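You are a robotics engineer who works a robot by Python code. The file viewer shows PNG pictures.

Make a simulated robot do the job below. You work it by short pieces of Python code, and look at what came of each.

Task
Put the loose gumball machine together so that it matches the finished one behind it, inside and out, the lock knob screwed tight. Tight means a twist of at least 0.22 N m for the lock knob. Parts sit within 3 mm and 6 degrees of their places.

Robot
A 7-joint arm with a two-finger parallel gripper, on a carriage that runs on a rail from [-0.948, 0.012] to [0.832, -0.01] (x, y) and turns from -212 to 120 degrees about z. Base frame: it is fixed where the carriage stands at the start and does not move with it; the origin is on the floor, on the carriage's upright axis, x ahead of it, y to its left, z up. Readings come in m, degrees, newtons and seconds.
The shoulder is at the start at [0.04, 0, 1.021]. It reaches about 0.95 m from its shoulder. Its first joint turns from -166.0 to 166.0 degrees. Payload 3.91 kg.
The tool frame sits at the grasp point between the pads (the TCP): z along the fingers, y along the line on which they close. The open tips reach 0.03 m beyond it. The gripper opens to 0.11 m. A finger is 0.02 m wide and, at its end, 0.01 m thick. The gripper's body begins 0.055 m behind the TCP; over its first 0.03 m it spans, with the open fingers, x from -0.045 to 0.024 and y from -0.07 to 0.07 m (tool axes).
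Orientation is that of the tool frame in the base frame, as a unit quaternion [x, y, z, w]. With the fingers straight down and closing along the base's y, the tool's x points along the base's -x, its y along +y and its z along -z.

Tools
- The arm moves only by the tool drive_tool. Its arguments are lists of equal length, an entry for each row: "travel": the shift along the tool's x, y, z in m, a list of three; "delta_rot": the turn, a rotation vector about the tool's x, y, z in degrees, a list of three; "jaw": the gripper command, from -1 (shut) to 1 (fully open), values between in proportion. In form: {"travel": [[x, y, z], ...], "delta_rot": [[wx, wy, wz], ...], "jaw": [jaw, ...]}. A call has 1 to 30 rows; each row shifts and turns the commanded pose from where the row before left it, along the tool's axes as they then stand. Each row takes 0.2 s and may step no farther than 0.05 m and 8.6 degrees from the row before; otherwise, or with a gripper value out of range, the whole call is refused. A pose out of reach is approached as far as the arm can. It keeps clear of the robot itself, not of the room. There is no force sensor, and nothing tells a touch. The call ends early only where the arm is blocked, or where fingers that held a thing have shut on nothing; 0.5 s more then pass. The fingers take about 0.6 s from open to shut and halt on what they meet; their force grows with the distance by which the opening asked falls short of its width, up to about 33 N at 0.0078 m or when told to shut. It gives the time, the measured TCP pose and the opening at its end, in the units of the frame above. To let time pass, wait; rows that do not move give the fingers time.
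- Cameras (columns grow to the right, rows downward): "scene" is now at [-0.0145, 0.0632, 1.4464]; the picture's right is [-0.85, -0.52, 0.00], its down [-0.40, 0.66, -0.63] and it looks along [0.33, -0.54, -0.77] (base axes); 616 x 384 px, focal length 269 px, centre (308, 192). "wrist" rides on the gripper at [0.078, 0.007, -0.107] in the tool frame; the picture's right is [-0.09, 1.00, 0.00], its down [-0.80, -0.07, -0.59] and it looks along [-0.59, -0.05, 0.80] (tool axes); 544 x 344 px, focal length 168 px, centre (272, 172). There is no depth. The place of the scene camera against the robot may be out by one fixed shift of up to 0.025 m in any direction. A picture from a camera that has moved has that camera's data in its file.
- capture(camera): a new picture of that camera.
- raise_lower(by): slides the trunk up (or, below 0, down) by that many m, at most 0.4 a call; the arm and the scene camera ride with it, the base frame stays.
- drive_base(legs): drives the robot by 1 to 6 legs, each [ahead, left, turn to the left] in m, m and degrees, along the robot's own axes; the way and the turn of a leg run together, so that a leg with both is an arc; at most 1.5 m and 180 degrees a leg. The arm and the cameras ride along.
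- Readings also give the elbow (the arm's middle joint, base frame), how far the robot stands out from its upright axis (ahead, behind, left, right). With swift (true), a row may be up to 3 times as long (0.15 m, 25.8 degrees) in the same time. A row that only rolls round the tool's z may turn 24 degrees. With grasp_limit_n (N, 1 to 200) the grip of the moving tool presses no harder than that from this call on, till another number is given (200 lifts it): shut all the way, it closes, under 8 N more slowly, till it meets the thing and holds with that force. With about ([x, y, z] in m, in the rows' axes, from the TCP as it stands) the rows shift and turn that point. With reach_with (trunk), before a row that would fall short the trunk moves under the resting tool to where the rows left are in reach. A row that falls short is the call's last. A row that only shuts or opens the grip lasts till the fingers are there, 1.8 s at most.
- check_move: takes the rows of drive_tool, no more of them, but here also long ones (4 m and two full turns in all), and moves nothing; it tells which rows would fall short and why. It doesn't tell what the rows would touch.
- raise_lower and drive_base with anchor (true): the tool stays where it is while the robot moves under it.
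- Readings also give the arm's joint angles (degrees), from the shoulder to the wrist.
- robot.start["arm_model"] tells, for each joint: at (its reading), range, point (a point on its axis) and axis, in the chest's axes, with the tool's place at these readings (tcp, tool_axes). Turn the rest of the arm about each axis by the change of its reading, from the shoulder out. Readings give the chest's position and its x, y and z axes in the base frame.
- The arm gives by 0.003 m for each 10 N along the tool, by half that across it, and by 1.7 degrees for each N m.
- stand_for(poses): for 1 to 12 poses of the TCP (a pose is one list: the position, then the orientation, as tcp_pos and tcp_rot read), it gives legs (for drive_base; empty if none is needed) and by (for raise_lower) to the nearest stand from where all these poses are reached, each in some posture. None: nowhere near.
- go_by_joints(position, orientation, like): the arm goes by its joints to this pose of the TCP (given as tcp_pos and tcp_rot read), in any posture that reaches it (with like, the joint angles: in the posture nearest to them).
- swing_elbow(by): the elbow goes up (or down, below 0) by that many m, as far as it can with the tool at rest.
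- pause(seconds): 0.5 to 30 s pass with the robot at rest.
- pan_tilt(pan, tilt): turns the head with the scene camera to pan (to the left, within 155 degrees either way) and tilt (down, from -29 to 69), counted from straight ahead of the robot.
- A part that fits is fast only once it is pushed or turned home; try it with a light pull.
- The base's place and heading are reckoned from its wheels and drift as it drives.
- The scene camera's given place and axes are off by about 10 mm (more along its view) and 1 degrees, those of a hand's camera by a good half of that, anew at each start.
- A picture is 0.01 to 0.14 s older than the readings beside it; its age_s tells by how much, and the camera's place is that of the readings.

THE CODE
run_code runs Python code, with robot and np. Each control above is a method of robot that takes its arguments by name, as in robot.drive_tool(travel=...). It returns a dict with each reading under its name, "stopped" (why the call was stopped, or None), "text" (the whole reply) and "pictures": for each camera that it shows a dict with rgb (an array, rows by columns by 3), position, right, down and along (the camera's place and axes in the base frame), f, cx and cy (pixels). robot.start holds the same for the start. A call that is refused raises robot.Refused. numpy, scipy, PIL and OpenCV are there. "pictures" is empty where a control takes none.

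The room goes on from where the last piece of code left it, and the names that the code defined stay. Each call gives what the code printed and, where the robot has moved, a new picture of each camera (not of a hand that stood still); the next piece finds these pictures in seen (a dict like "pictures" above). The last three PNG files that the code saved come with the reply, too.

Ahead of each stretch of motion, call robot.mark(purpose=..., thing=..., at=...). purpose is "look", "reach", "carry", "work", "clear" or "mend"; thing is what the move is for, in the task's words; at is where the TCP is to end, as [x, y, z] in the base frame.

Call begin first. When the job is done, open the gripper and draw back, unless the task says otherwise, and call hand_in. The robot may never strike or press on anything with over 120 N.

Request:
begin()

```text
The code runs in /workdir/runs/start0.
t: 0.0
tcp_pos: [0.4272, 0.1768, 1.1824]
tcp_rot: [0.0, 1.0, 0.0, 0.0]
finger_gap: 0.1101
joint angles: [-36.5, 4.0, -12.8, 93.7, 0.9, 82.4, 23.6]
elbow: [0.0952, 0.0329, 1.3975]
trunk travel left (down, up): [-0.466, 0.124]
robot x, y, heading: [0.0006, -0.0014, 0.0]
stands out: [1.043, 1.159, 0.247, 0.209]
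chest position: [0.0004, -0.0003, 1.0207]
chest axes: [[1.0, 0.0, 0.0], [0.0, 1.0, 0.0], [0.0, 0.0, 1.0]]
head pan, tilt: [-58.6, 50.7]
at 0 s; pictures: scene, wrist
```

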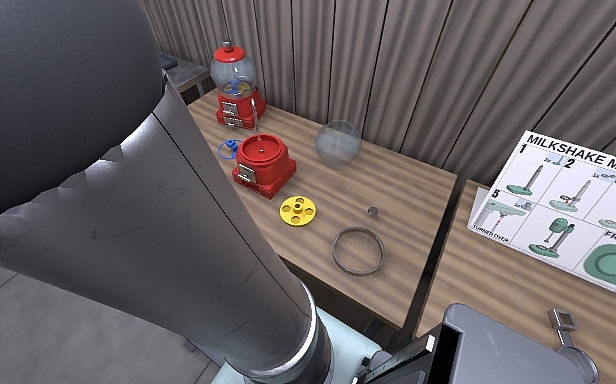

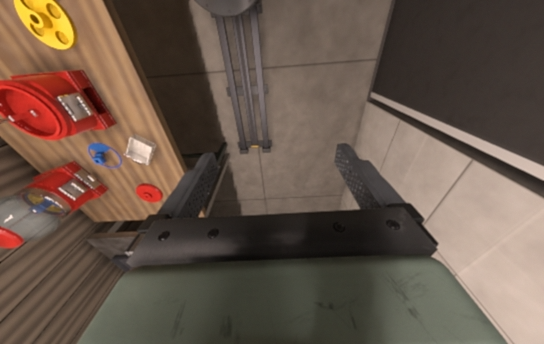

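```python
from PIL import Image
import cv2, os
s=robot.start
for k,v in s.items():
    if k!='pictures': print(k, v)
for k,p in s['pictures'].items():
    print(k,{a:b for a,b in p.items() if a!='rgb'})
def show(p,name,box=None,sc=3):
    im=Image.fromarray(np.asarray(p['rgb']).astype(np.uint8))
    if box: im=im.crop(box)
    im=im.resize((int(im.width*sc),int(im.height*sc)),Image.BICUBIC); im.save(name)
show(s['pictures']['scene'],'a.png',(170,20,430,290),4)
show(s['pictures']['wrist'],'b.png',(0,0,230,280),4)
```

```text
stopped None
text t: 0.0
tcp_pos: [0.4272, 0.1768, 1.1824]
tcp_rot: [0.0, 1.0, 0.0, 0.0]
finger_gap: 0.1101
joint angles: [-36.5, 4.0, -12.8, 93.7, 0.9, 82.4, 23.6]
elbow: [0.0952, 0.0329, 1.3975]
trunk travel left (down, up): [-0.466, 0.124]
robot x, y, heading: [0.0006, -0.0014, 0.0]
stands out: [1.043, 1.159, 0.247, 0.209]
chest position: [0.0004, -0.0003, 1.0207]
chest axes: [[1.0, 0.0, 0.0], [0.0, 1.0, 0.0], [0.0, 0.0, 1.0]]
head pan, tilt: [-58.6, 50.7]
t 0.0
tcp_pos [0.4272, 0.1768, 1.1824]
tcp_rot [0.0, 1.0, 0.0, 0.0]
finger_gap 0.1101
joint angles [-36.5, 4.0, -12.8, 93.7, 0.9, 82.4, 23.6]
elbow [0.0952, 0.0329, 1.3975]
trunk travel left (down, up) [-0.466, 0.124]
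robot x, y, heading [0.0006, -0.0014, 0.0]
stands out [1.043, 1.159, 0.247, 0.209]
chest position [0.0004, -0.0003, 1.0207]
chest axes [[1.0, 0.0, 0.0], [0.0, 1.0, 0.0], [0.0, 0.0, 1.0]]
head pan, tilt [-58.6, 50.7]
arm_model {'at': [-36.47, 4.01, -12.75, 93.69, 0.9, 82.39, 23.63], 'range': [[-164.0, 164.0], [-84.0, 118.0], [-147.0, 147.0], [2.0, 147.0], [-164.0, 164.0], [-115.0, 115.0], [-172.0, 172.0]], 'point': [[0.04, 0.0, -0.16], [0.04, 0.0, 0.0], [0.0464, 0.0047, 0.1137], [0.0959, 0.031, 0.3765], [0.2049, 0.0793, 0.3987], [0.4272, 0.1765, 0.3663], [0.4272, 0.1766, 0.2963]], 'axis': [[0.0, 0.0, -1.0], [-0.5945, 0.8041, 0.0], [0.0562, 0.0416, 0.9976], [-0.4027, 0.9152, -0.0154], [0.9081, 0.3974, -0.1323], [-0.4009, 0.9161, 0.0001], [0.0001, 0.0001, -1.0]], 'slides': [False, False, False, False, False, False, False], 'tcp': [0.4272, 0.1766, 0.1613], 'tool_axes': [[-1.0, -0.0001, -0.0001], [-0.0001, 1.0, 0.0001], [0.0001, 0.0001, -1.0]]}
scene {'position': array([-0.0145,  0.0632,  1.4464]), 'right': array([-0.8535, -0.5211,  0.    ]), 'down': array([-0.4031,  0.6602, -0.6338]), 'along': array([ 0.3303, -0.5409, -0.7735]), 'f': 269.4, 'cx': 308.0, 'cy': 192.0, 'age_s': 0.097}
wrist {'position': array([0.3493, 0.1836, 1.2894]), 'right': array([ 0.0874,  0.9961, -0.    ]), 'down': array([ 0.8014, -0.0704,  0.5938]), 'along': array([ 0.5916, -0.052 , -0.8046]), 'f': 167.7, 'cx': 272.0, 'cy': 172.0, 'age_s': 0.089}
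at 0 s; pictures: a.png, b.png
```

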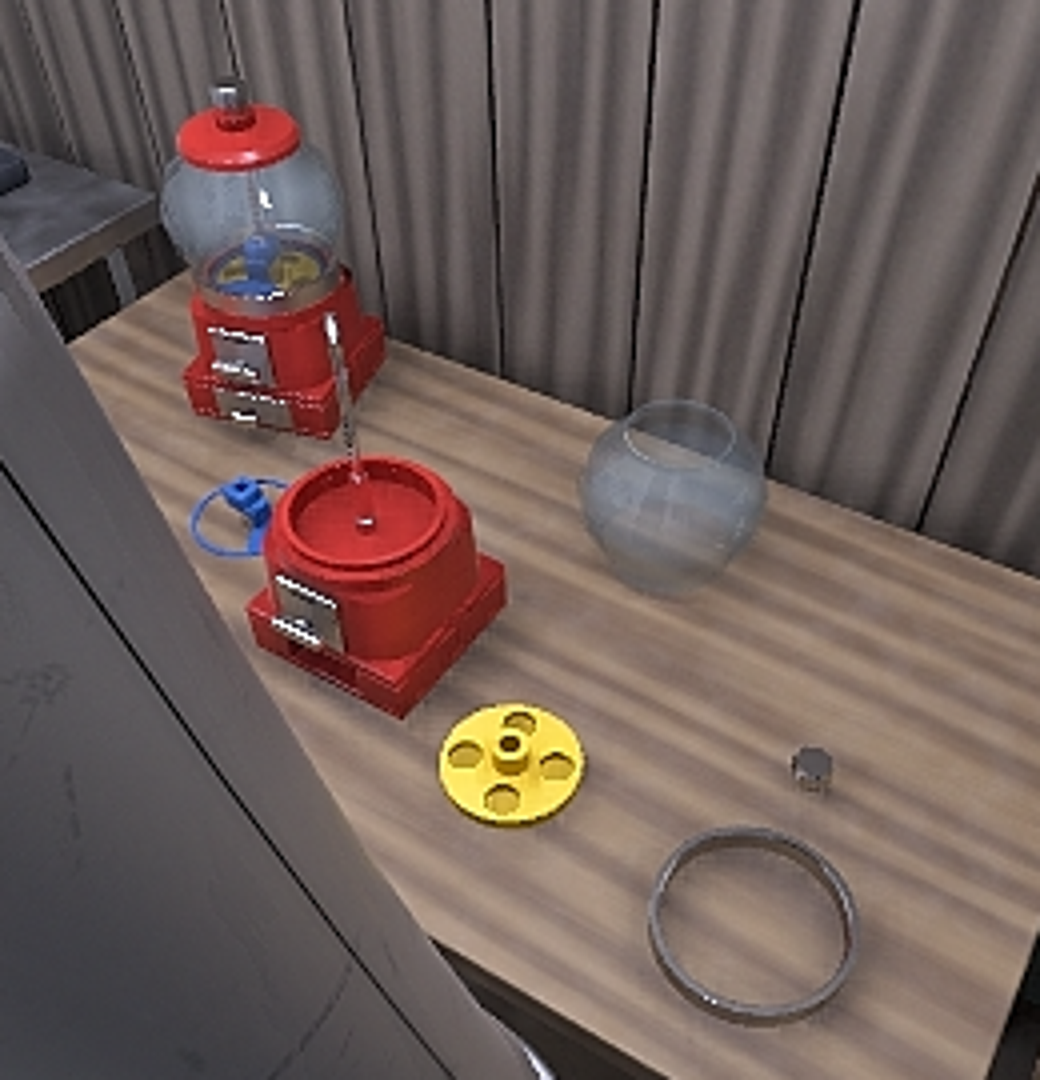

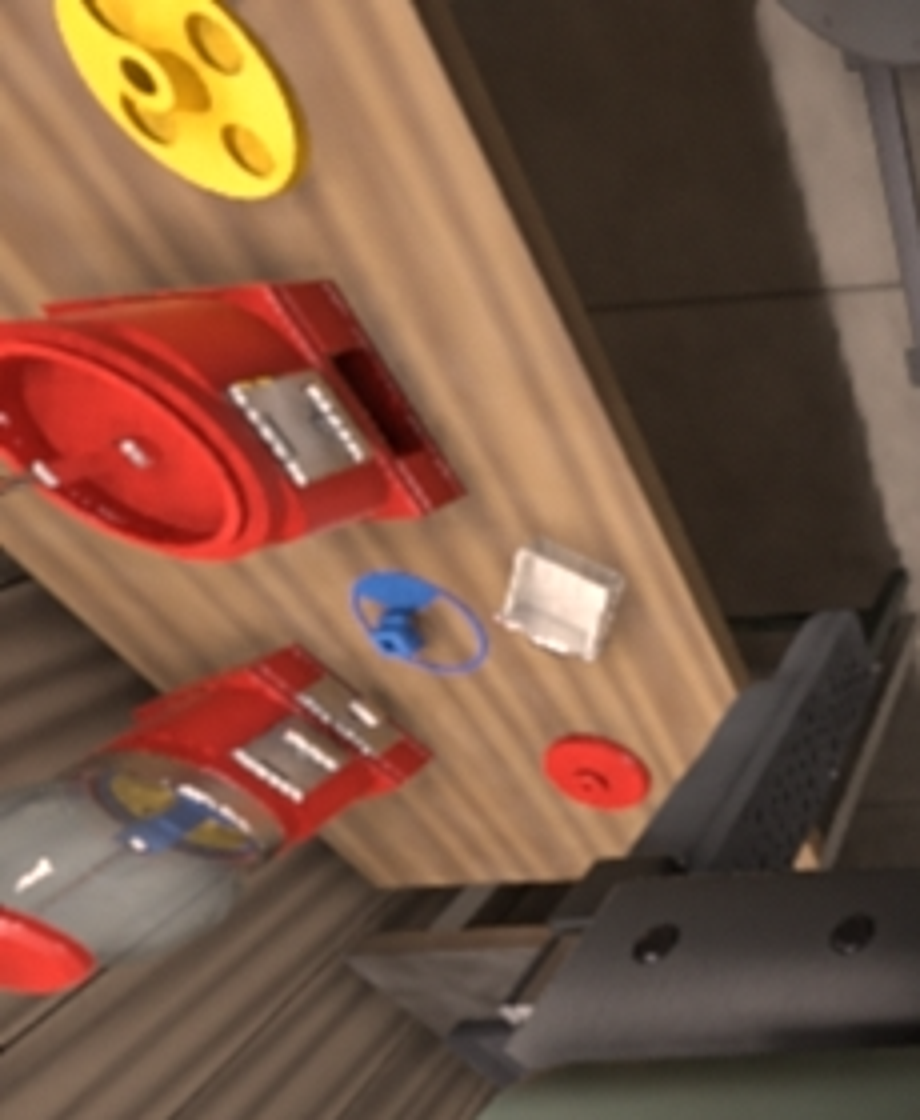

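```python
from scipy.spatial.transform import Rotation as Rot
np.set_printoptions(precision=4,suppress=True,linewidth=160)
def ray(p,u,v):
    d=np.array(p['along'])+np.array(p['right'])*(u-p['cx'])/p['f']+np.array(p['down'])*(v-p['cy'])/p['f']
    return np.array(p['position']),d/np.linalg.norm(d)
def onz(p,u,v,z):
    o,d=ray(p,u,v); return o+d*(z-o[2])/d[2]
def tri(obs):
    A=np.zeros((3,3));b=np.zeros(3);rs=[]
    for p,u,v in obs:
        o,d=ray(p,u,v);M=np.eye(3)-np.outer(d,d);A+=M;b+=M@o;rs.append((o,M))
    x=np.linalg.solve(A,b)
    return x,[round(float(np.linalg.norm(M@(x-o))),4) for o,M in rs]
def proj(p,X):
    X=np.asarray(X)-np.array(p['position']); z=X@np.array(p['along'])
    return np.stack([p['cx']+p['f']*(X@np.array(p['right']))/z,p['cy']+p['f']*(X@np.array(p['down']))/z],-1)
S0=s['pictures']['scene'];W0=s['pictures']['wrist']
for n,a,b in [('wheelhub',(511,742),(138,76)),('rodbase',(365,522),(133,452)),('bluetop',(242,487),(390,642)),('basecorner',(403,718),(333,282))]:
    print(n,tri([(S0,170+a[0]/4,20+a[1]/4),(W0,b[0]/4,b[1]/4)]))
import time
print([m for m in dir(robot) if not m.startswith('_')])
```

```text
wheelhub (array([ 0.2558, -0.3218,  0.8063]), [0.0028, 0.0028])
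rodbase (array([ 0.4233, -0.3841,  0.8947]), [0.0032, 0.0032])
bluetop (array([ 0.5994, -0.4213,  0.8227]), [0.0047, 0.0047])
basecorner (array([ 0.3537, -0.316 ,  0.7772]), [0.0018, 0.0018])
['Refused', 'start']
at 0 s; pictures: none, as the robot has not moved
```

```python
zt=0.777
for n,(u,v),z in [('ring',(358,250),zt+.01),('knob',(373,212),zt+.02),('globe',(338.5,142),zt+.06),('wheel',(298,210.5),zt+.008),('tab1',(404,326),zt),('tab2',(459,176),zt),('tab3',(216,87),zt),('fin corner',(253,129),zt)]:
    print(n,onz(S0,u,v,z))
for n,(u,v),z in [('lid',(149.5,193),zt+.01),('drawer',(140,150),zt+.02),('blue',(105,156),zt),('tabcorner',(95,221),zt),('tabedge',(103,0),zt),('tabedge',(184,172),zt),('basecorner2',(116.5,123),zt),('fin1',(74,161.5),zt),('fin2',(108,188.5),zt)]:
    print(n,onz(W0,u,v,z))
def closest_on_vertical(p,u,v,xy):
    o,d=ray(p,u,v); t=((np.array(xy)-o[:2])@d[:2])/(d[:2]@d[:2]); return o+t*d
print(closest_on_vertical(S0,253,98,(0.423,-0.384)))
```

```text
ring [ 0.0472 -0.2958  0.787 ]
knob [ 0.0602 -0.4256  0.797 ]
globe [ 0.2721 -0.608   0.837 ]
wheel [ 0.2561 -0.3223  0.785 ]
tab1 [-0.1217 -0.1816  0.777 ]
tab2 [-0.1274 -0.7302  0.777 ]
tab3 [ 0.9758 -0.7254  0.777 ]
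fin corner [ 0.6266 -0.5673  0.777 ]
lid [ 0.7814 -0.3588  0.787 ]
drawer [ 0.5823 -0.2777  0.797 ]
blue [ 0.604  -0.4335  0.777 ]
tabcorner [ 0.9449 -0.7289  0.777 ]
tabedge [ 0.2339 -0.1729  0.777 ]
tabedge [ 0.6968 -0.1824  0.777 ]
basecorner2 [ 0.4941 -0.3167  0.777 ]
fin1 [ 0.6161 -0.5613  0.777 ]
fin2 [ 0.751  -0.5258  0.777 ]
[ 0.4212 -0.3858  1.0734]
at 0 s; pictures: none, as the robot has not moved
```

```python
import pickle
LOG=[]  # (name, cam, picture, readings)
PIC={'S0':dict(S0,rd={k:v for k,v in s.items() if k not in('pictures','text')}),'W0':dict(W0,rd={k:v for k,v in s.items() if k not in('pictures','text')})}
robot.mark(purpose='reach',thing='loose gumball machine',at=[0.977,0.17,1.182])
r=robot.drive_base(legs=[[0.55,0,0]]);print(r['text'])
robot.mark(purpose='look',thing='loose and finished gumball machines',at=r['tcp_pos'])
r=robot.pan_tilt(pan=-100,tilt=50);print(r['text'])
def cap(cam,name,n=1):
    rs=[robot.capture(camera=cam) for i in range(n)]
    p=dict(rs[-1]['pictures'][cam]); p['rgb']=np.mean([np.asarray(q['pictures'][cam]['rgb'],float) for q in rs],0)
    p['rd']={k:v for k,v in rs[-1].items() if k not in('pictures',)}
    PIC[name]=p; return p
p=cap('scene','S1');print(p['rd'],{a:b for a,b in p.items() if a not in('rgb','rd')})
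show(p,'a.png',None,2.5)
```

```text
t: 3.2
tcp_pos: [0.9735, 0.1694, 1.1823]
tcp_rot: [0.001, 1.0, 0.0, 0.0]
finger_gap: 0.1101
joint angles: [-36.5, 4.0, -12.8, 93.7, 0.9, 82.4, 23.6]
elbow: [0.6442, 0.0231, 1.3958]
trunk travel left (down, up): [-0.466, 0.124]
robot x, y, heading: [0.5458, -0.007, -0.1]
stands out: [0.497, 1.706, 0.246, 0.209]
chest position: [0.5473, -0.0067, 1.0211]
chest axes: [[1.0, -0.0015, 0.0001], [0.0015, 1.0, 0.0001], [-0.0001, -0.0001, 1.0]]
head pan, tilt: [-58.6, 50.7]
t: 4.7
tcp_pos: [0.9736, 0.1696, 1.1818]
tcp_rot: [0.001, 1.0, 0.0, 0.0]
finger_gap: 0.1101
joint angles: [-36.5, 4.0, -12.8, 93.7, 0.9, 82.4, 23.6]
elbow: [0.6424, 0.0217, 1.3974]
trunk travel left (down, up): [-0.466, 0.124]
robot x, y, heading: [0.5463, -0.007, -0.1]
stands out: [0.496, 1.706, 0.247, 0.209]
chest position: [0.547, -0.0061, 1.0217]
chest axes: [[1.0, -0.0015, 0.0], [0.0015, 1.0, 0.0], [0.0, 0.0, 1.0]]
head pan, tilt: [-100.1, 50.0]
{'stopped': None, 'text': 'taken', 'taken': ''} {'position': array([0.4614, 0.0424, 1.4477]), 'right': array([-0.9843,  0.1764,  0.    ]), 'down': array([ 0.1351,  0.7535, -0.6435]), 'along': array([-0.1135, -0.6334, -0.7655]), 'f': 269.4, 'cx': 308.0, 'cy': 192.0, 'age_s': 0.096}
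at 5 s; pictures: scene, wrist, a.png
```

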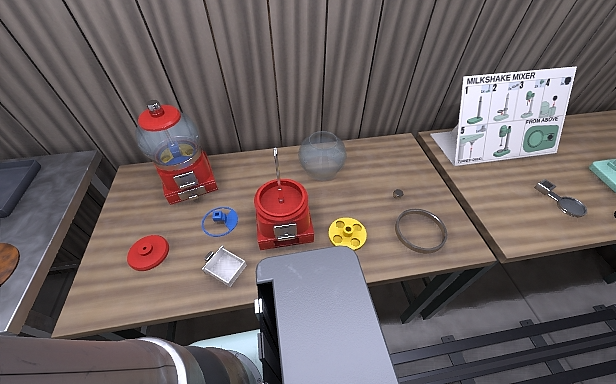

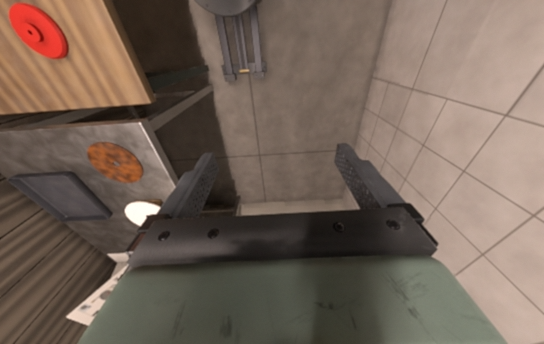

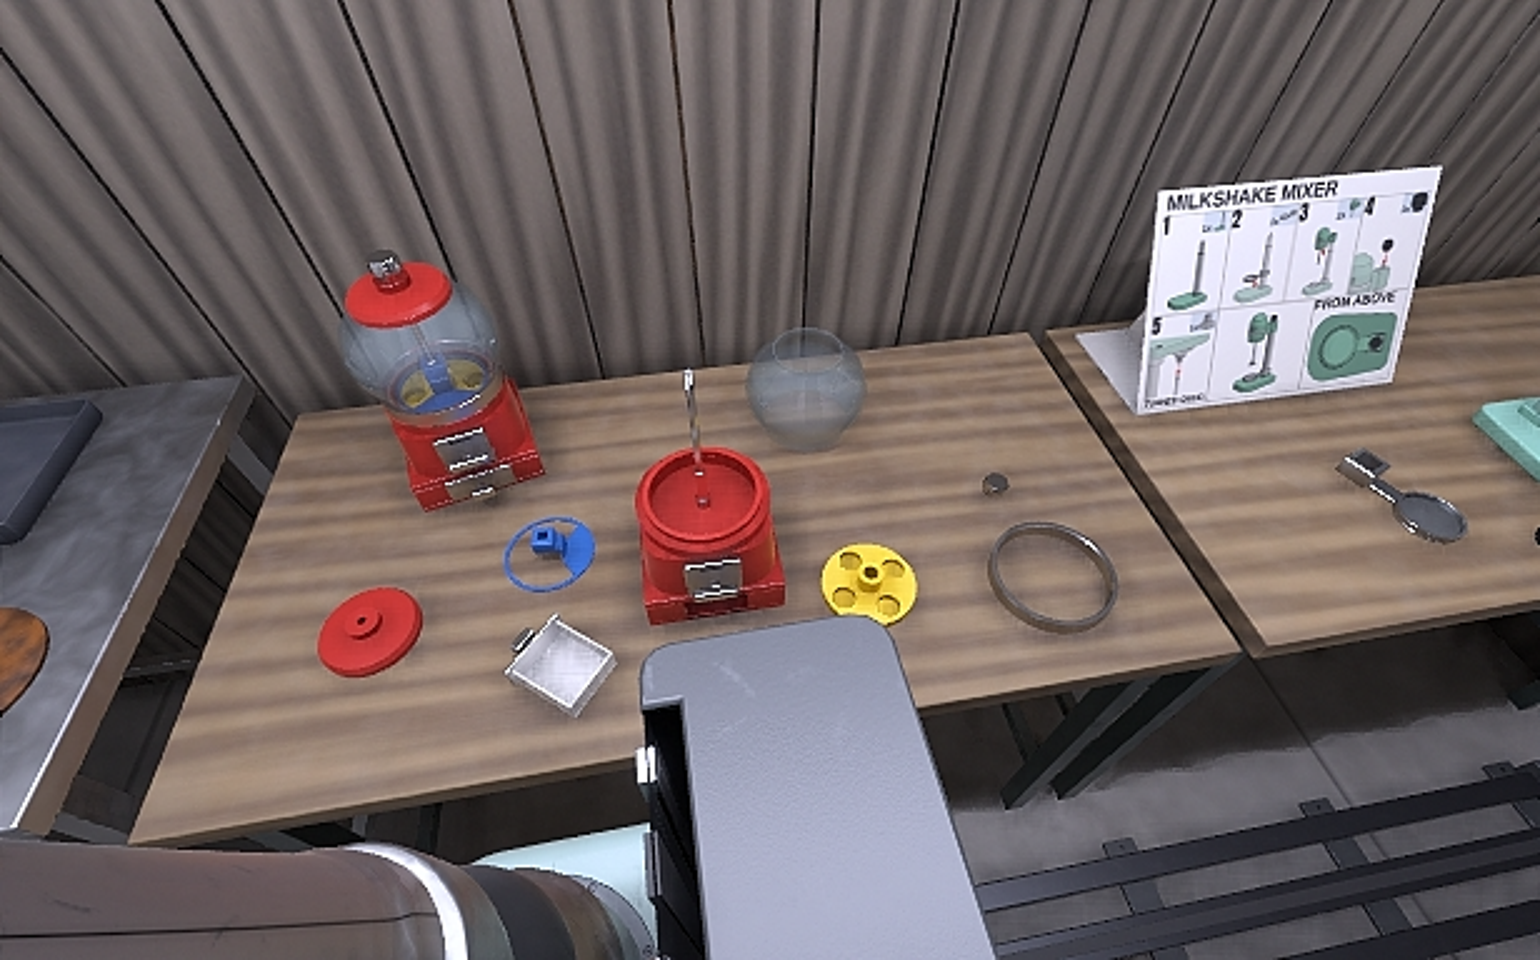

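```python
p=cap('scene','S1',6)
show(p,'a.png',(125,90,235,215),8)
show(p,'b.png',(190,135,380,295),6)
show(p,'c.png',(285,120,460,265),6)
# column corner relative to the robot
S1r=dict(p);S1r['position']=np.array(p['position'])-np.array([0.5465,-0.0065,0])
print(tri([(S0,443,322),(S1r,257,284)]))
```

```text
(array([-0.0636, -0.0224,  1.2654]), [0.0041, 0.0041])
at 5 s; pictures: a.png, b.png, c.png
```

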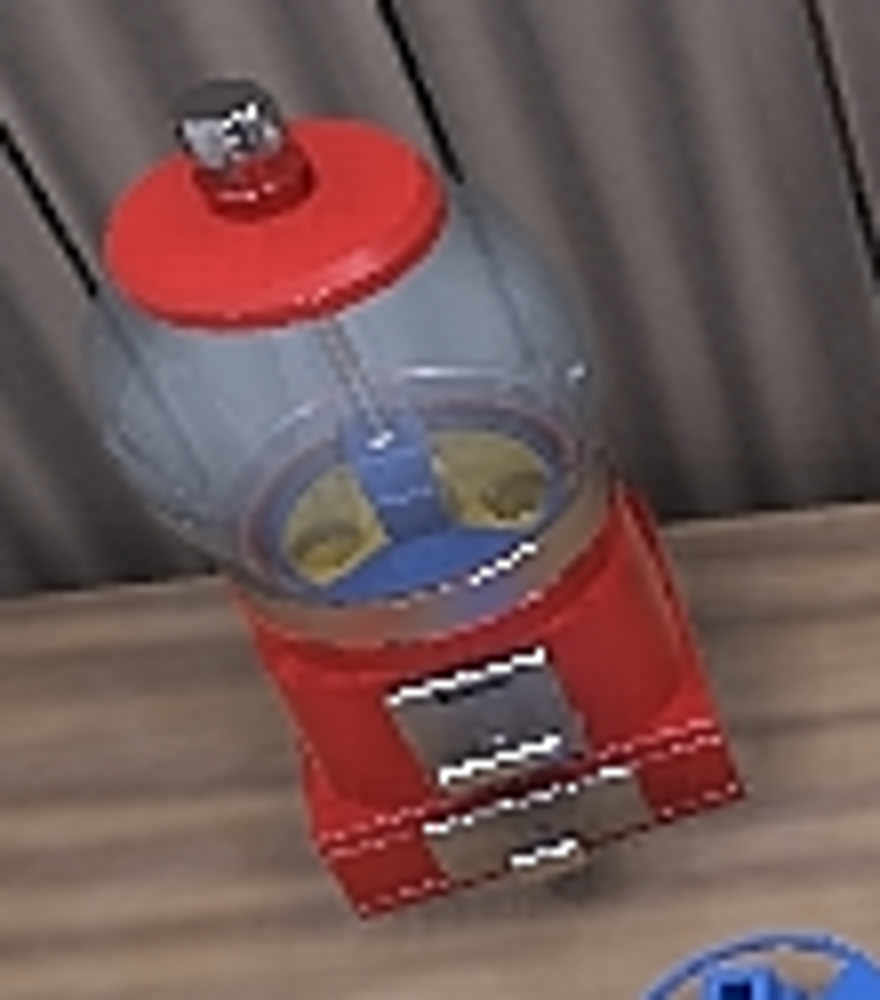

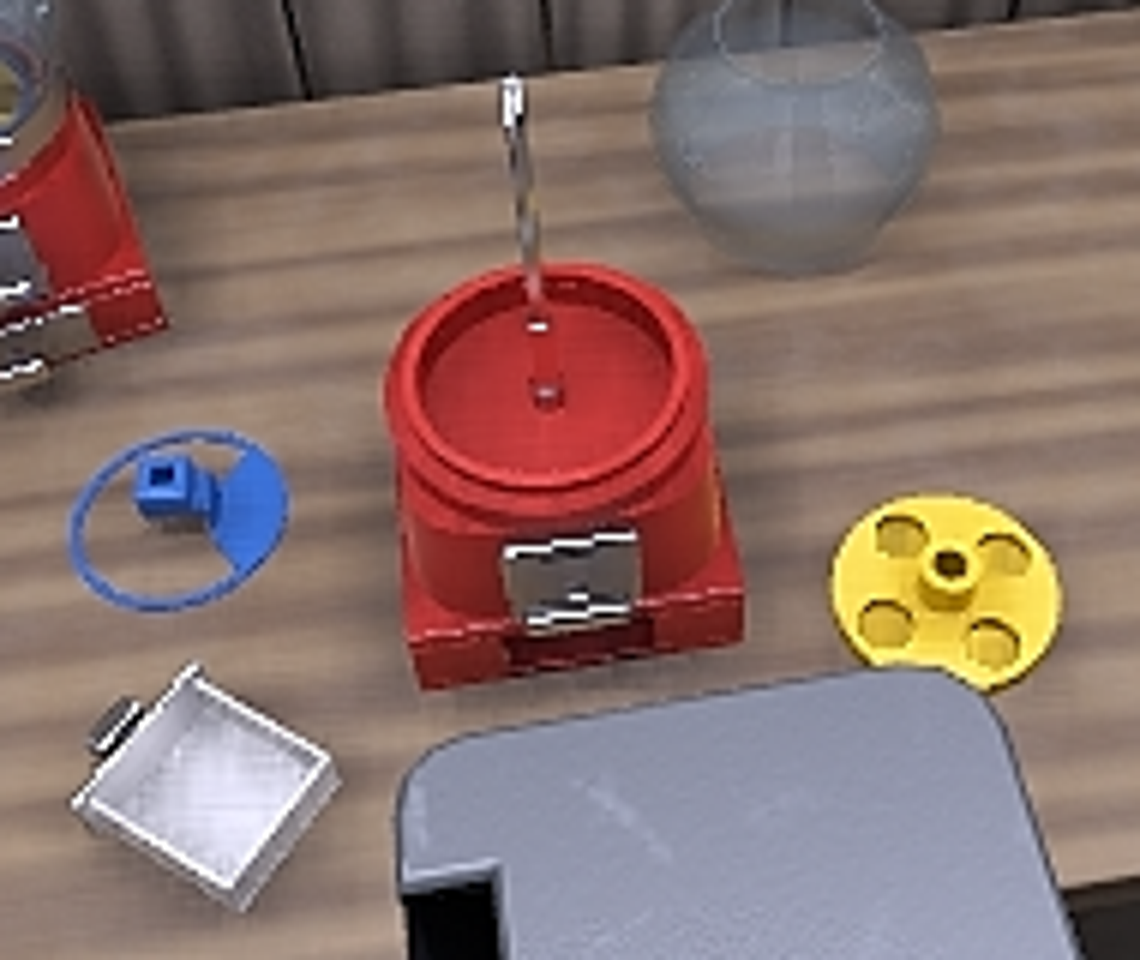

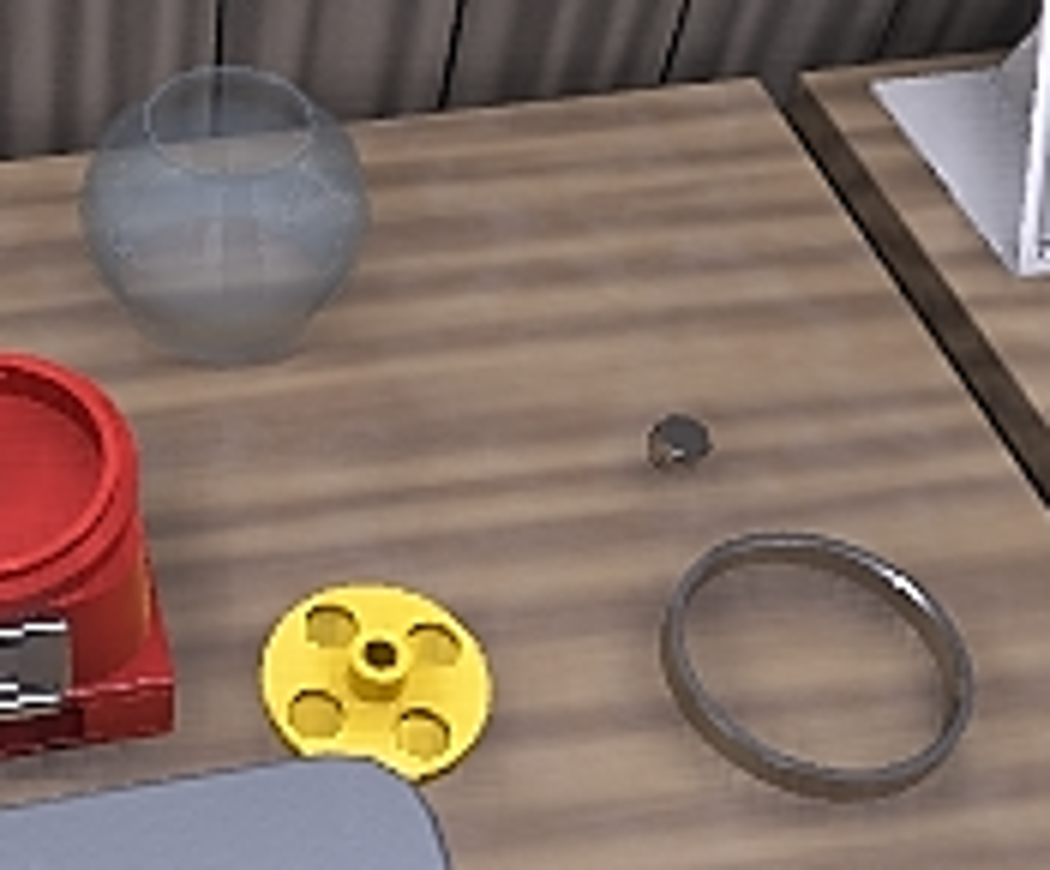

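```python
from scipy.optimize import least_squares
AM=s['arm_model'];Q0=np.array(AM['at']);PT=np.array(AM['point']);AX=np.array(AM['axis']);AX/=np.linalg.norm(AX,axis=1)[:,None];RG=np.array(AM['range'])
def fk(q):
    R=np.eye(3);t=np.zeros(3);pts=[]
    for i in range(7):
        pts.append(R@PT[i]+t)
        Ri=Rot.from_rotvec(AX[i]*np.radians(q[i]-Q0[i])).as_matrix()
        t=t+R@(PT[i]-Ri@PT[i]);R=R@Ri
    return R@np.array(AM['tcp'])+t,R@np.array(AM['tool_axes']).T,np.array(pts)
def Rz(a): return Rot.from_euler('z',a,degrees=True).as_matrix()
def ori(az,tilt=0):
    "tool x (camera side) points to azimuth az; tilt>0: fingers point toward az (camera on top); tilt<0: fingers point away (camera below)"
    a,t=np.radians([az,tilt]);h=np.array([np.cos(a),np.sin(a),0]);u=np.array([0,0,1.])
    z=h*np.sin(t)-u*np.cos(t);x=h*np.cos(t)+u*np.sin(t)
    return np.stack([x,np.cross(z,x),z],1)
def ik(P,R,chest,head,q0,w=0.002):
    Pc=Rz(-head)@(np.array(P)-chest);Rc=Rz(-head)@R
    def f(q):
        p,r,_=fk(q);return np.r_[(p-Pc)*10,Rot.from_matrix(r@Rc.T).as_rotvec()*2,np.radians(q[2])*w*5]
    o=least_squares(f,np.clip(q0,RG[:,0]+1,RG[:,1]-1),bounds=(RG[:,0],RG[:,1]),x_scale=50)
    return o.x,np.linalg.norm(o.fun[:6])
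def ikbest(P,R,chest,head):
    d=Rz(-head)@(np.array(P)-chest);a=-np.degrees(np.arctan2(d[1],d[0]))
    c=[ik(P,R,chest,head,[a,30,0,110,0,40,j]) for j in(-120,0,120)]
    return min(c,key=lambda x:x[1]+abs(x[0][2])*1e-4)
poses={'drawer pick':([0.625,-0.315,0.815],ori(-40,-33)),'drawer pre':([0.423,-0.22,0.82],ori(90,-33)),'drawer in':([0.423,-0.295,0.82],ori(90,-33)),
'wheel180':([0.27,-0.322,0.81],ori(180,50)),'wheel-45':([0.245,-0.31,0.81],ori(-45,50)),'wheel135':([0.265,-0.33,0.81],ori(135,50)),
'top180':([0.438,-0.385,1.12],ori(180,50)),'low180':([0.438,-0.385,0.93],ori(180,50)),
'top-90':([0.423,-0.37,1.12],ori(-90,50)),'low-90':([0.423,-0.37,0.93],ori(-90,50)),
'top90':([0.423,-0.40,1.12],ori(90,50)),'low90':([0.423,-0.40,0.93],ori(90,50)),
'blue0':([0.59,-0.43,0.825],ori(0,50)),'blue180':([0.62,-0.43,0.825],ori(180,50)),
'ring':([0.047,-0.24,0.81],ori(180,45)),'globe':([0.272,-0.608,0.92],ori(50)),'lid':([0.78,-0.36,0.82],ori(90)),'knob':([0.06,-0.426,0.815],ori(30)),'globetop':([0.423,-0.385,1.25],ori(50))}
for cx,hd,cz in [(0.69,-135,1.14)]:
    print(cx,hd,cz)
    for n,(P,R) in poses.items():
        q,e=ikbest(P,R,np.array([cx,-0.008,cz]),hd);print('%12s'%n,np.round(q),round(e,3))
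```

```text
0.69 -135 1.14
 drawer pick [-60.  52.  -7. 129. -33.  29. 172.] 0.0
  drawer pre [ 28.  52.  -0. 146. -52. -41. -26.] 0.0
   drawer in [ 13.  51.   0. 141. -46. -40. -16.] 0.0
    wheel180 [  -6.   59.   -0.  123. -131.   51.    2.] 0.0
    wheel-45 [28. 67.  0. 88. 49. 65. 25.] 0.0
    wheel135 [-10.  63.  -0. 100. 112. -55. 160.] 0.0
      top180 [-34.   9.   0. 132. 111. -54. 130.] 0.0
      low180 [-34.  39.  -0. 133. -94.  49. -11.] 0.0
      top-90 [  9.   2.   0. 141.  88.  38.  51.] 0.0
      low-90 [  9.  37.   0. 143. 126.  50.   0.] 0.0
       top90 [-20.  36.  -0.  88. -19. 102. -21.] 0.0
       low90 [-20.  54.  -0.  90. -19.  84. -14.] 0.0
       blue0 [ -15.   59.    0.  109. -127.  -56. -168.] 0.0
     blue180 [-61.  58.  -0. 117. -70.  52.  -6.] 0.0
        ring [ 22.  63.   0.  98.  37. -28. 163.] 0.0
       globe [-11.  65.   0.  55.   0.  61.   6.] 0.0
         lid [-65.  45.   0. 133.   0.   2.  20.] 0.0
        knob [12. 82.  0. 36.  0. 62.  3.] 0.0
    globetop [-11.   4.  -0. 101.   0.  74.   6.] 0.0
at 5 s; pictures: none, as the robot has not moved
```

```python
S1=PIC['S1']
c0=lambda a:(170+a[0]/4,20+a[1]/4)
cb=lambda a:(190+a[0]/6,135+a[1]/6)
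cc=lambda a:(285+a[0]/6,120+a[1]/6)
ca=lambda a:(125+a[0]/8,90+a[1]/8)
for n,a,b in [('wheelhub',(511,742),cb((950,564))),('rodbase',(365,522),cb((546,392))),('sq top',(357,478),cb((538,326))),('rodtop',(332,316),cb((512,80))),('bluetop',(242,487),cb((161,473))),('basecorner',(403,718),cb((742,640))),('knobtop',(813,762),cc((683,433))),('globetop',(680,433),cc((229,118))),('fin knobtop',(229,85),ca((224,108))),('fin corner',(332,436),ca((743,792)))]:
    print(n,tri([(S0,*c0(a)),(S1,*b)]))
for a in [(75,803),(195,665),(330,757),(230,890)]: print(onz(S1,*cb(a),0.80))
for a in [(900,537),(1002,554),(992,643),(886,623)]: print(onz(S1,*cb(a),0.785))
for a in [(255,450),(240,570),(178,520)]: print(onz(S1,*cb(a),0.78))
for cx,hd,cz in [(0.71,-135,0.85),(0.71,-135,0.92)]:
    print(cx,hd,cz)
    for n,(P,R) in list(poses.items())[:3]:
        q,e=ikbest(P,R,np.array([cx,-0.008,cz]),hd);print('%12s'%n,np.round(q),round(e,3),Rz(hd)@fk(q)[2][3]+[cx,0,cz])
```

```text
wheelhub (array([ 0.2716, -0.3483,  0.7761]), [0.0046, 0.0046])
rodbase (array([ 0.4536, -0.4186,  0.8638]), [0.0045, 0.0045])
sq top (array([ 0.4535, -0.4185,  0.9095]), [0.0049, 0.0049])
rodtop (array([ 0.4518, -0.4198,  1.0481]), [0.0047, 0.0047])
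bluetop (array([ 0.648 , -0.4644,  0.7829]), [0.0056, 0.0056])
basecorner (array([ 0.3748, -0.3425,  0.744 ]), [0.005, 0.005])
knobtop (array([ 0.0659, -0.4628,  0.7641]), [0.0053, 0.0053])
globetop (array([ 0.2866, -0.6445,  0.8707]), [0.0043, 0.0043])
fin knobtop (array([ 0.7489, -0.6476,  1.0551]), [0.003, 0.003])
fin corner (array([ 0.6593, -0.6021,  0.7451]), [0.0035, 0.0035])
[ 0.6733 -0.2904  0.8   ]
[ 0.625  -0.3479  0.8   ]
[ 0.5667 -0.2925  0.8   ]
[ 0.6085 -0.2408  0.8   ]
[ 0.2931 -0.3675  0.785 ]
[ 0.2471 -0.3494  0.785 ]
[ 0.2658 -0.3035  0.785 ]
[ 0.3115 -0.3224  0.785 ]
[ 0.6029 -0.4799  0.78  ]
[ 0.61   -0.4085  0.78  ]
[ 0.6403 -0.4432  0.78  ]
0.71 -135 0.85
 drawer pick [-50.   6.  -0. 131. -24.  70. 149.] 0.0 [ 0.6881 -0.106   1.2238]
  drawer pre [  29.   -6.   -0.  144.   49.   44. -111.] 0.0 [ 0.6842 -0.0277  1.2319]
   drawer in [  15.   -2.    0.  139.   52.   37. -101.] 0.0 [ 0.6593 -0.0411  1.231 ]
0.71 -135 0.92
 drawer pick [-50.  15.  -0. 134. -27.  58. 155.] 0.0 [ 0.6928 -0.1631  1.2771]
  drawer pre [  33.    5.    4.  147.   62.   36. -129.] 0.037 [ 0.6103 -0.0459  1.2947]
   drawer in [  15.    8.    0.  143. -109.  -30.   56.] 0.0 [ 0.601  -0.0742  1.2904]
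at 5 s; pictures: none, as the robot has not moved
```

```python
robot.mark(purpose='reach',thing='coin drawer',at=[0.55,-0.44,1.182])
r=robot.drive_base(legs=[[0.175,0,0],[0,0,-135]]);print(r['text'],r['stopped'])
robot.mark(purpose='look',thing='loose gumball machine',at=r['tcp_pos'])
r=robot.pan_tilt(pan=10,tilt=45);print(r['text'])
LAST=r
def cap(cam,name,n=3):
    rs=[robot.capture(camera=cam) for i in range(n)]
    p=dict(rs[-1]['pictures'][cam]); p['rgb']=np.mean([np.asarray(q['pictures'][cam]['rgb'],float) for q in rs],0)
    p['rd']={k:v for k,v in LAST.items() if k not in('pictures','text')}
    PIC[name]=p; return p
p=cap('scene','S2');w=cap('wrist','W2')
print({a:b for a,b in p.items() if a not in('rgb','rd')});print({a:b for a,b in w.items() if a not in('rgb','rd')})
show(p,'a.png',None,2.5);show(w,'b.png',None,2.5)
```

```text
t: 11.7
tcp_pos: [0.5345, -0.4303, 1.182]
tcp_rot: [0.928, 0.373, 0.0, 0.0]
finger_gap: 0.1101
joint angles: [-36.5, 4.0, -12.8, 93.7, 0.9, 82.4, 23.6]
elbow: [0.6738, -0.0993, 1.3964]
trunk travel left (down, up): [-0.466, 0.124]
robot x, y, heading: [0.721, -0.0087, -136.2]
stands out: [1.426, 0.311, 0.308, 1.399]
chest position: [0.722, -0.0086, 1.0205]
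chest axes: [[-0.7232, -0.6906, 0.0], [0.6906, -0.7232, 0.0], [0.0, 0.0, 1.0]]
head pan, tilt: [-100.1, 50.0] None
t: 14.0
tcp_pos: [0.5347, -0.4304, 1.182]
tcp_rot: [0.928, 0.373, 0.0, 0.0]
finger_gap: 0.1101
joint angles: [-36.5, 4.0, -12.8, 93.7, 0.9, 82.4, 23.6]
elbow: [0.6738, -0.0993, 1.3964]
trunk travel left (down, up): [-0.466, 0.124]
robot x, y, heading: [0.721, -0.0087, -136.2]
stands out: [1.425, 0.311, 0.308, 1.399]
chest position: [0.722, -0.0086, 1.0205]
chest axes: [[-0.723, -0.6909, 0.0], [0.6909, -0.723, 0.0], [0.0, 0.0, 1.0]]
head pan, tilt: [9.9, 45.0]
{'position': array([ 0.8093, -0.1586,  1.4569]), 'right': array([-0.8049,  0.5935,  0.    ]), 'down': array([ 0.4198,  0.5693, -0.7069]), 'along': array([-0.4195, -0.5689, -0.7074]), 'f': 269.4, 'cx': 308.0, 'cy': 192.0, 'age_s': 0.099}
{'position': array([ 0.5969, -0.383 ,  1.2891]), 'right': array([ 0.6247, -0.7808, -0.0005]), 'down': array([-0.6277, -0.5027,  0.5946]), 'along': array([-0.4645, -0.3711, -0.804 ]), 'f': 167.7, 'cx': 272.0, 'cy': 172.0, 'age_s': 0.09}
at 14 s; pictures: scene, wrist, a.png, b.png
```

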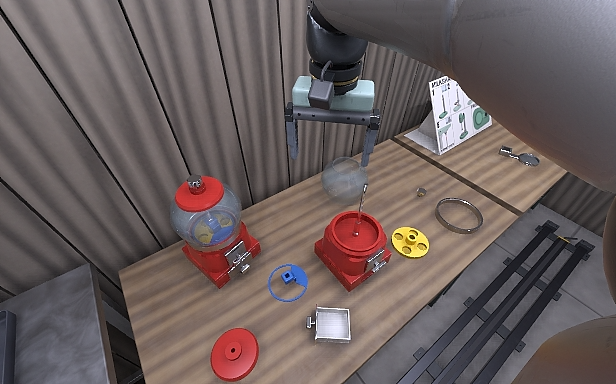

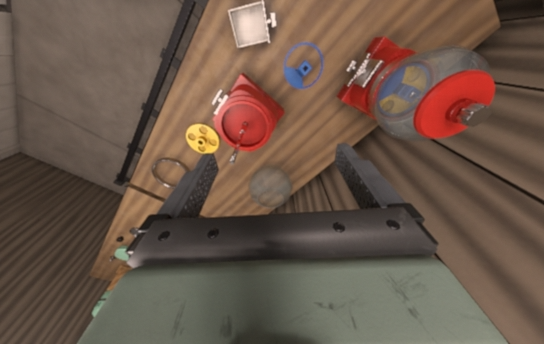

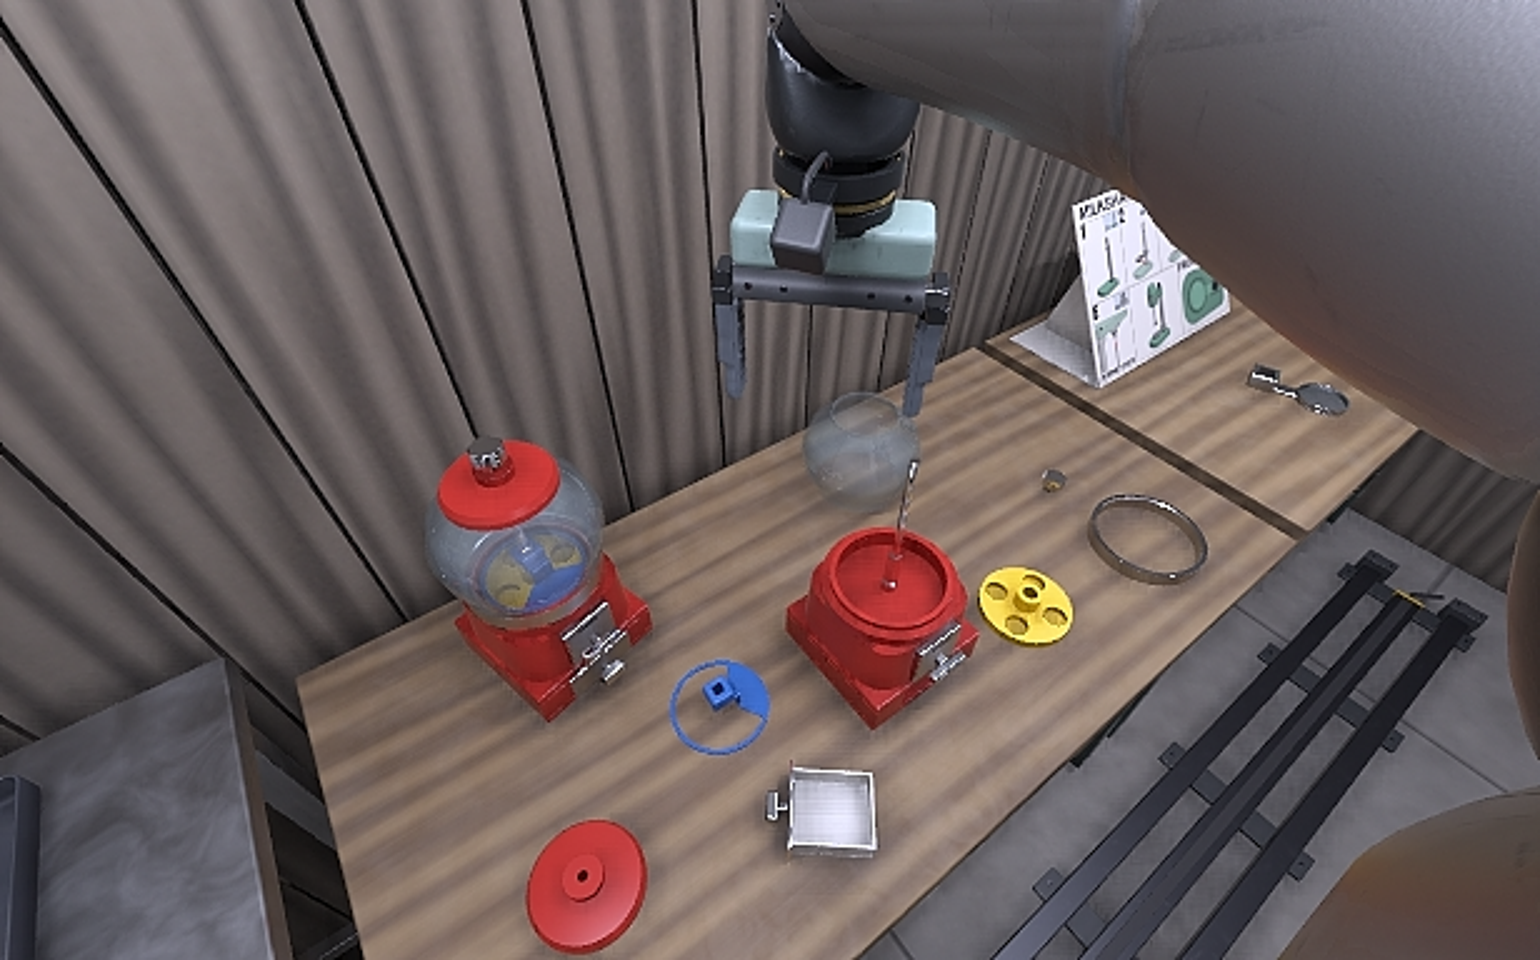

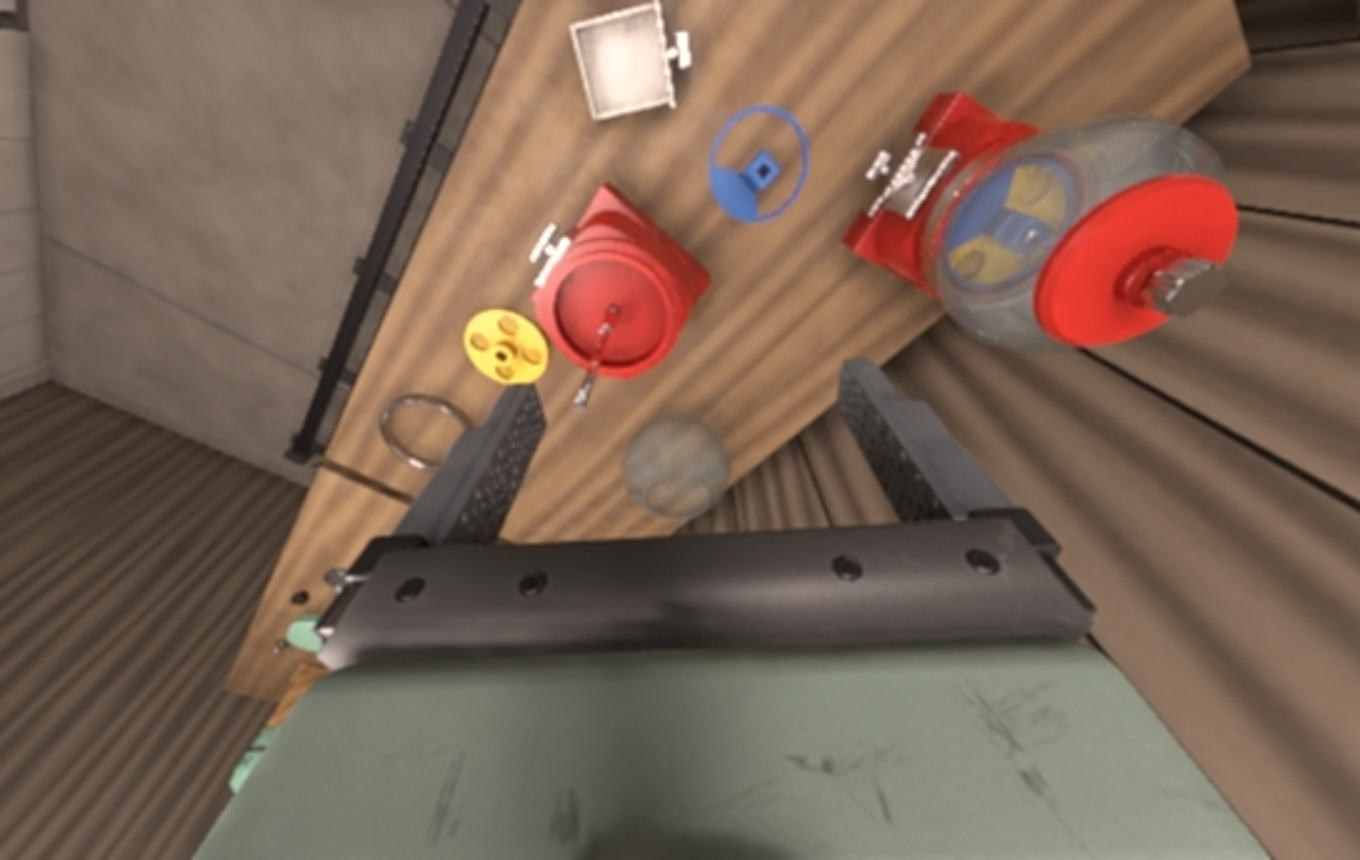

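```python
from PIL import ImageDraw
def zoom(p,name,box,sc=8,pts=None,lines=None,grid=10,gain=1.0,gamma=1.0):
    a=np.clip(255*(np.clip(np.asarray(p['rgb'],float)*gain,0,255)/255)**gamma,0,255).astype(np.uint8)
    im=Image.fromarray(a).crop(box);im=im.resize((int(im.width*sc),int(im.height*sc)),Image.BICUBIC);d=ImageDraw.Draw(im)
    if grid:
        for u in range((box[0]//grid+1)*grid,box[2],grid):
            x=(u-box[0])*sc;d.line([x,0,x,8],fill=(0,255,255));d.text((x+2,8),str(u),fill=(0,255,255))
        for v in range((box[1]//grid+1)*grid,box[3],grid):
            y=(v-box[1])*sc;d.line([0,y,8,y],fill=(0,255,255));d.text((10,y-5),str(v),fill=(0,255,255))
    T=lambda q:((q[0]-box[0])*sc,(q[1]-box[1])*sc)
    for L in (lines or []): d.line([T(q) for q in L],fill=(0,255,0))
    for q in (pts if pts is not None else []):
        x,y=T(q);d.ellipse([x-1.5,y-1.5,x+1.5,y+1.5],fill=(0,255,0))
    if name: im.save(name)
    return im
zoom(PIC['S2'],'a.png',(255,175,440,355),6)
zoom(PIC['W2'],'b.png',(175,0,335,170),7)
zoom(PIC['W2'],'c.png',(330,25,500,150),7)
```

```text
at 14 s; pictures: a.png, b.png, c.png
```

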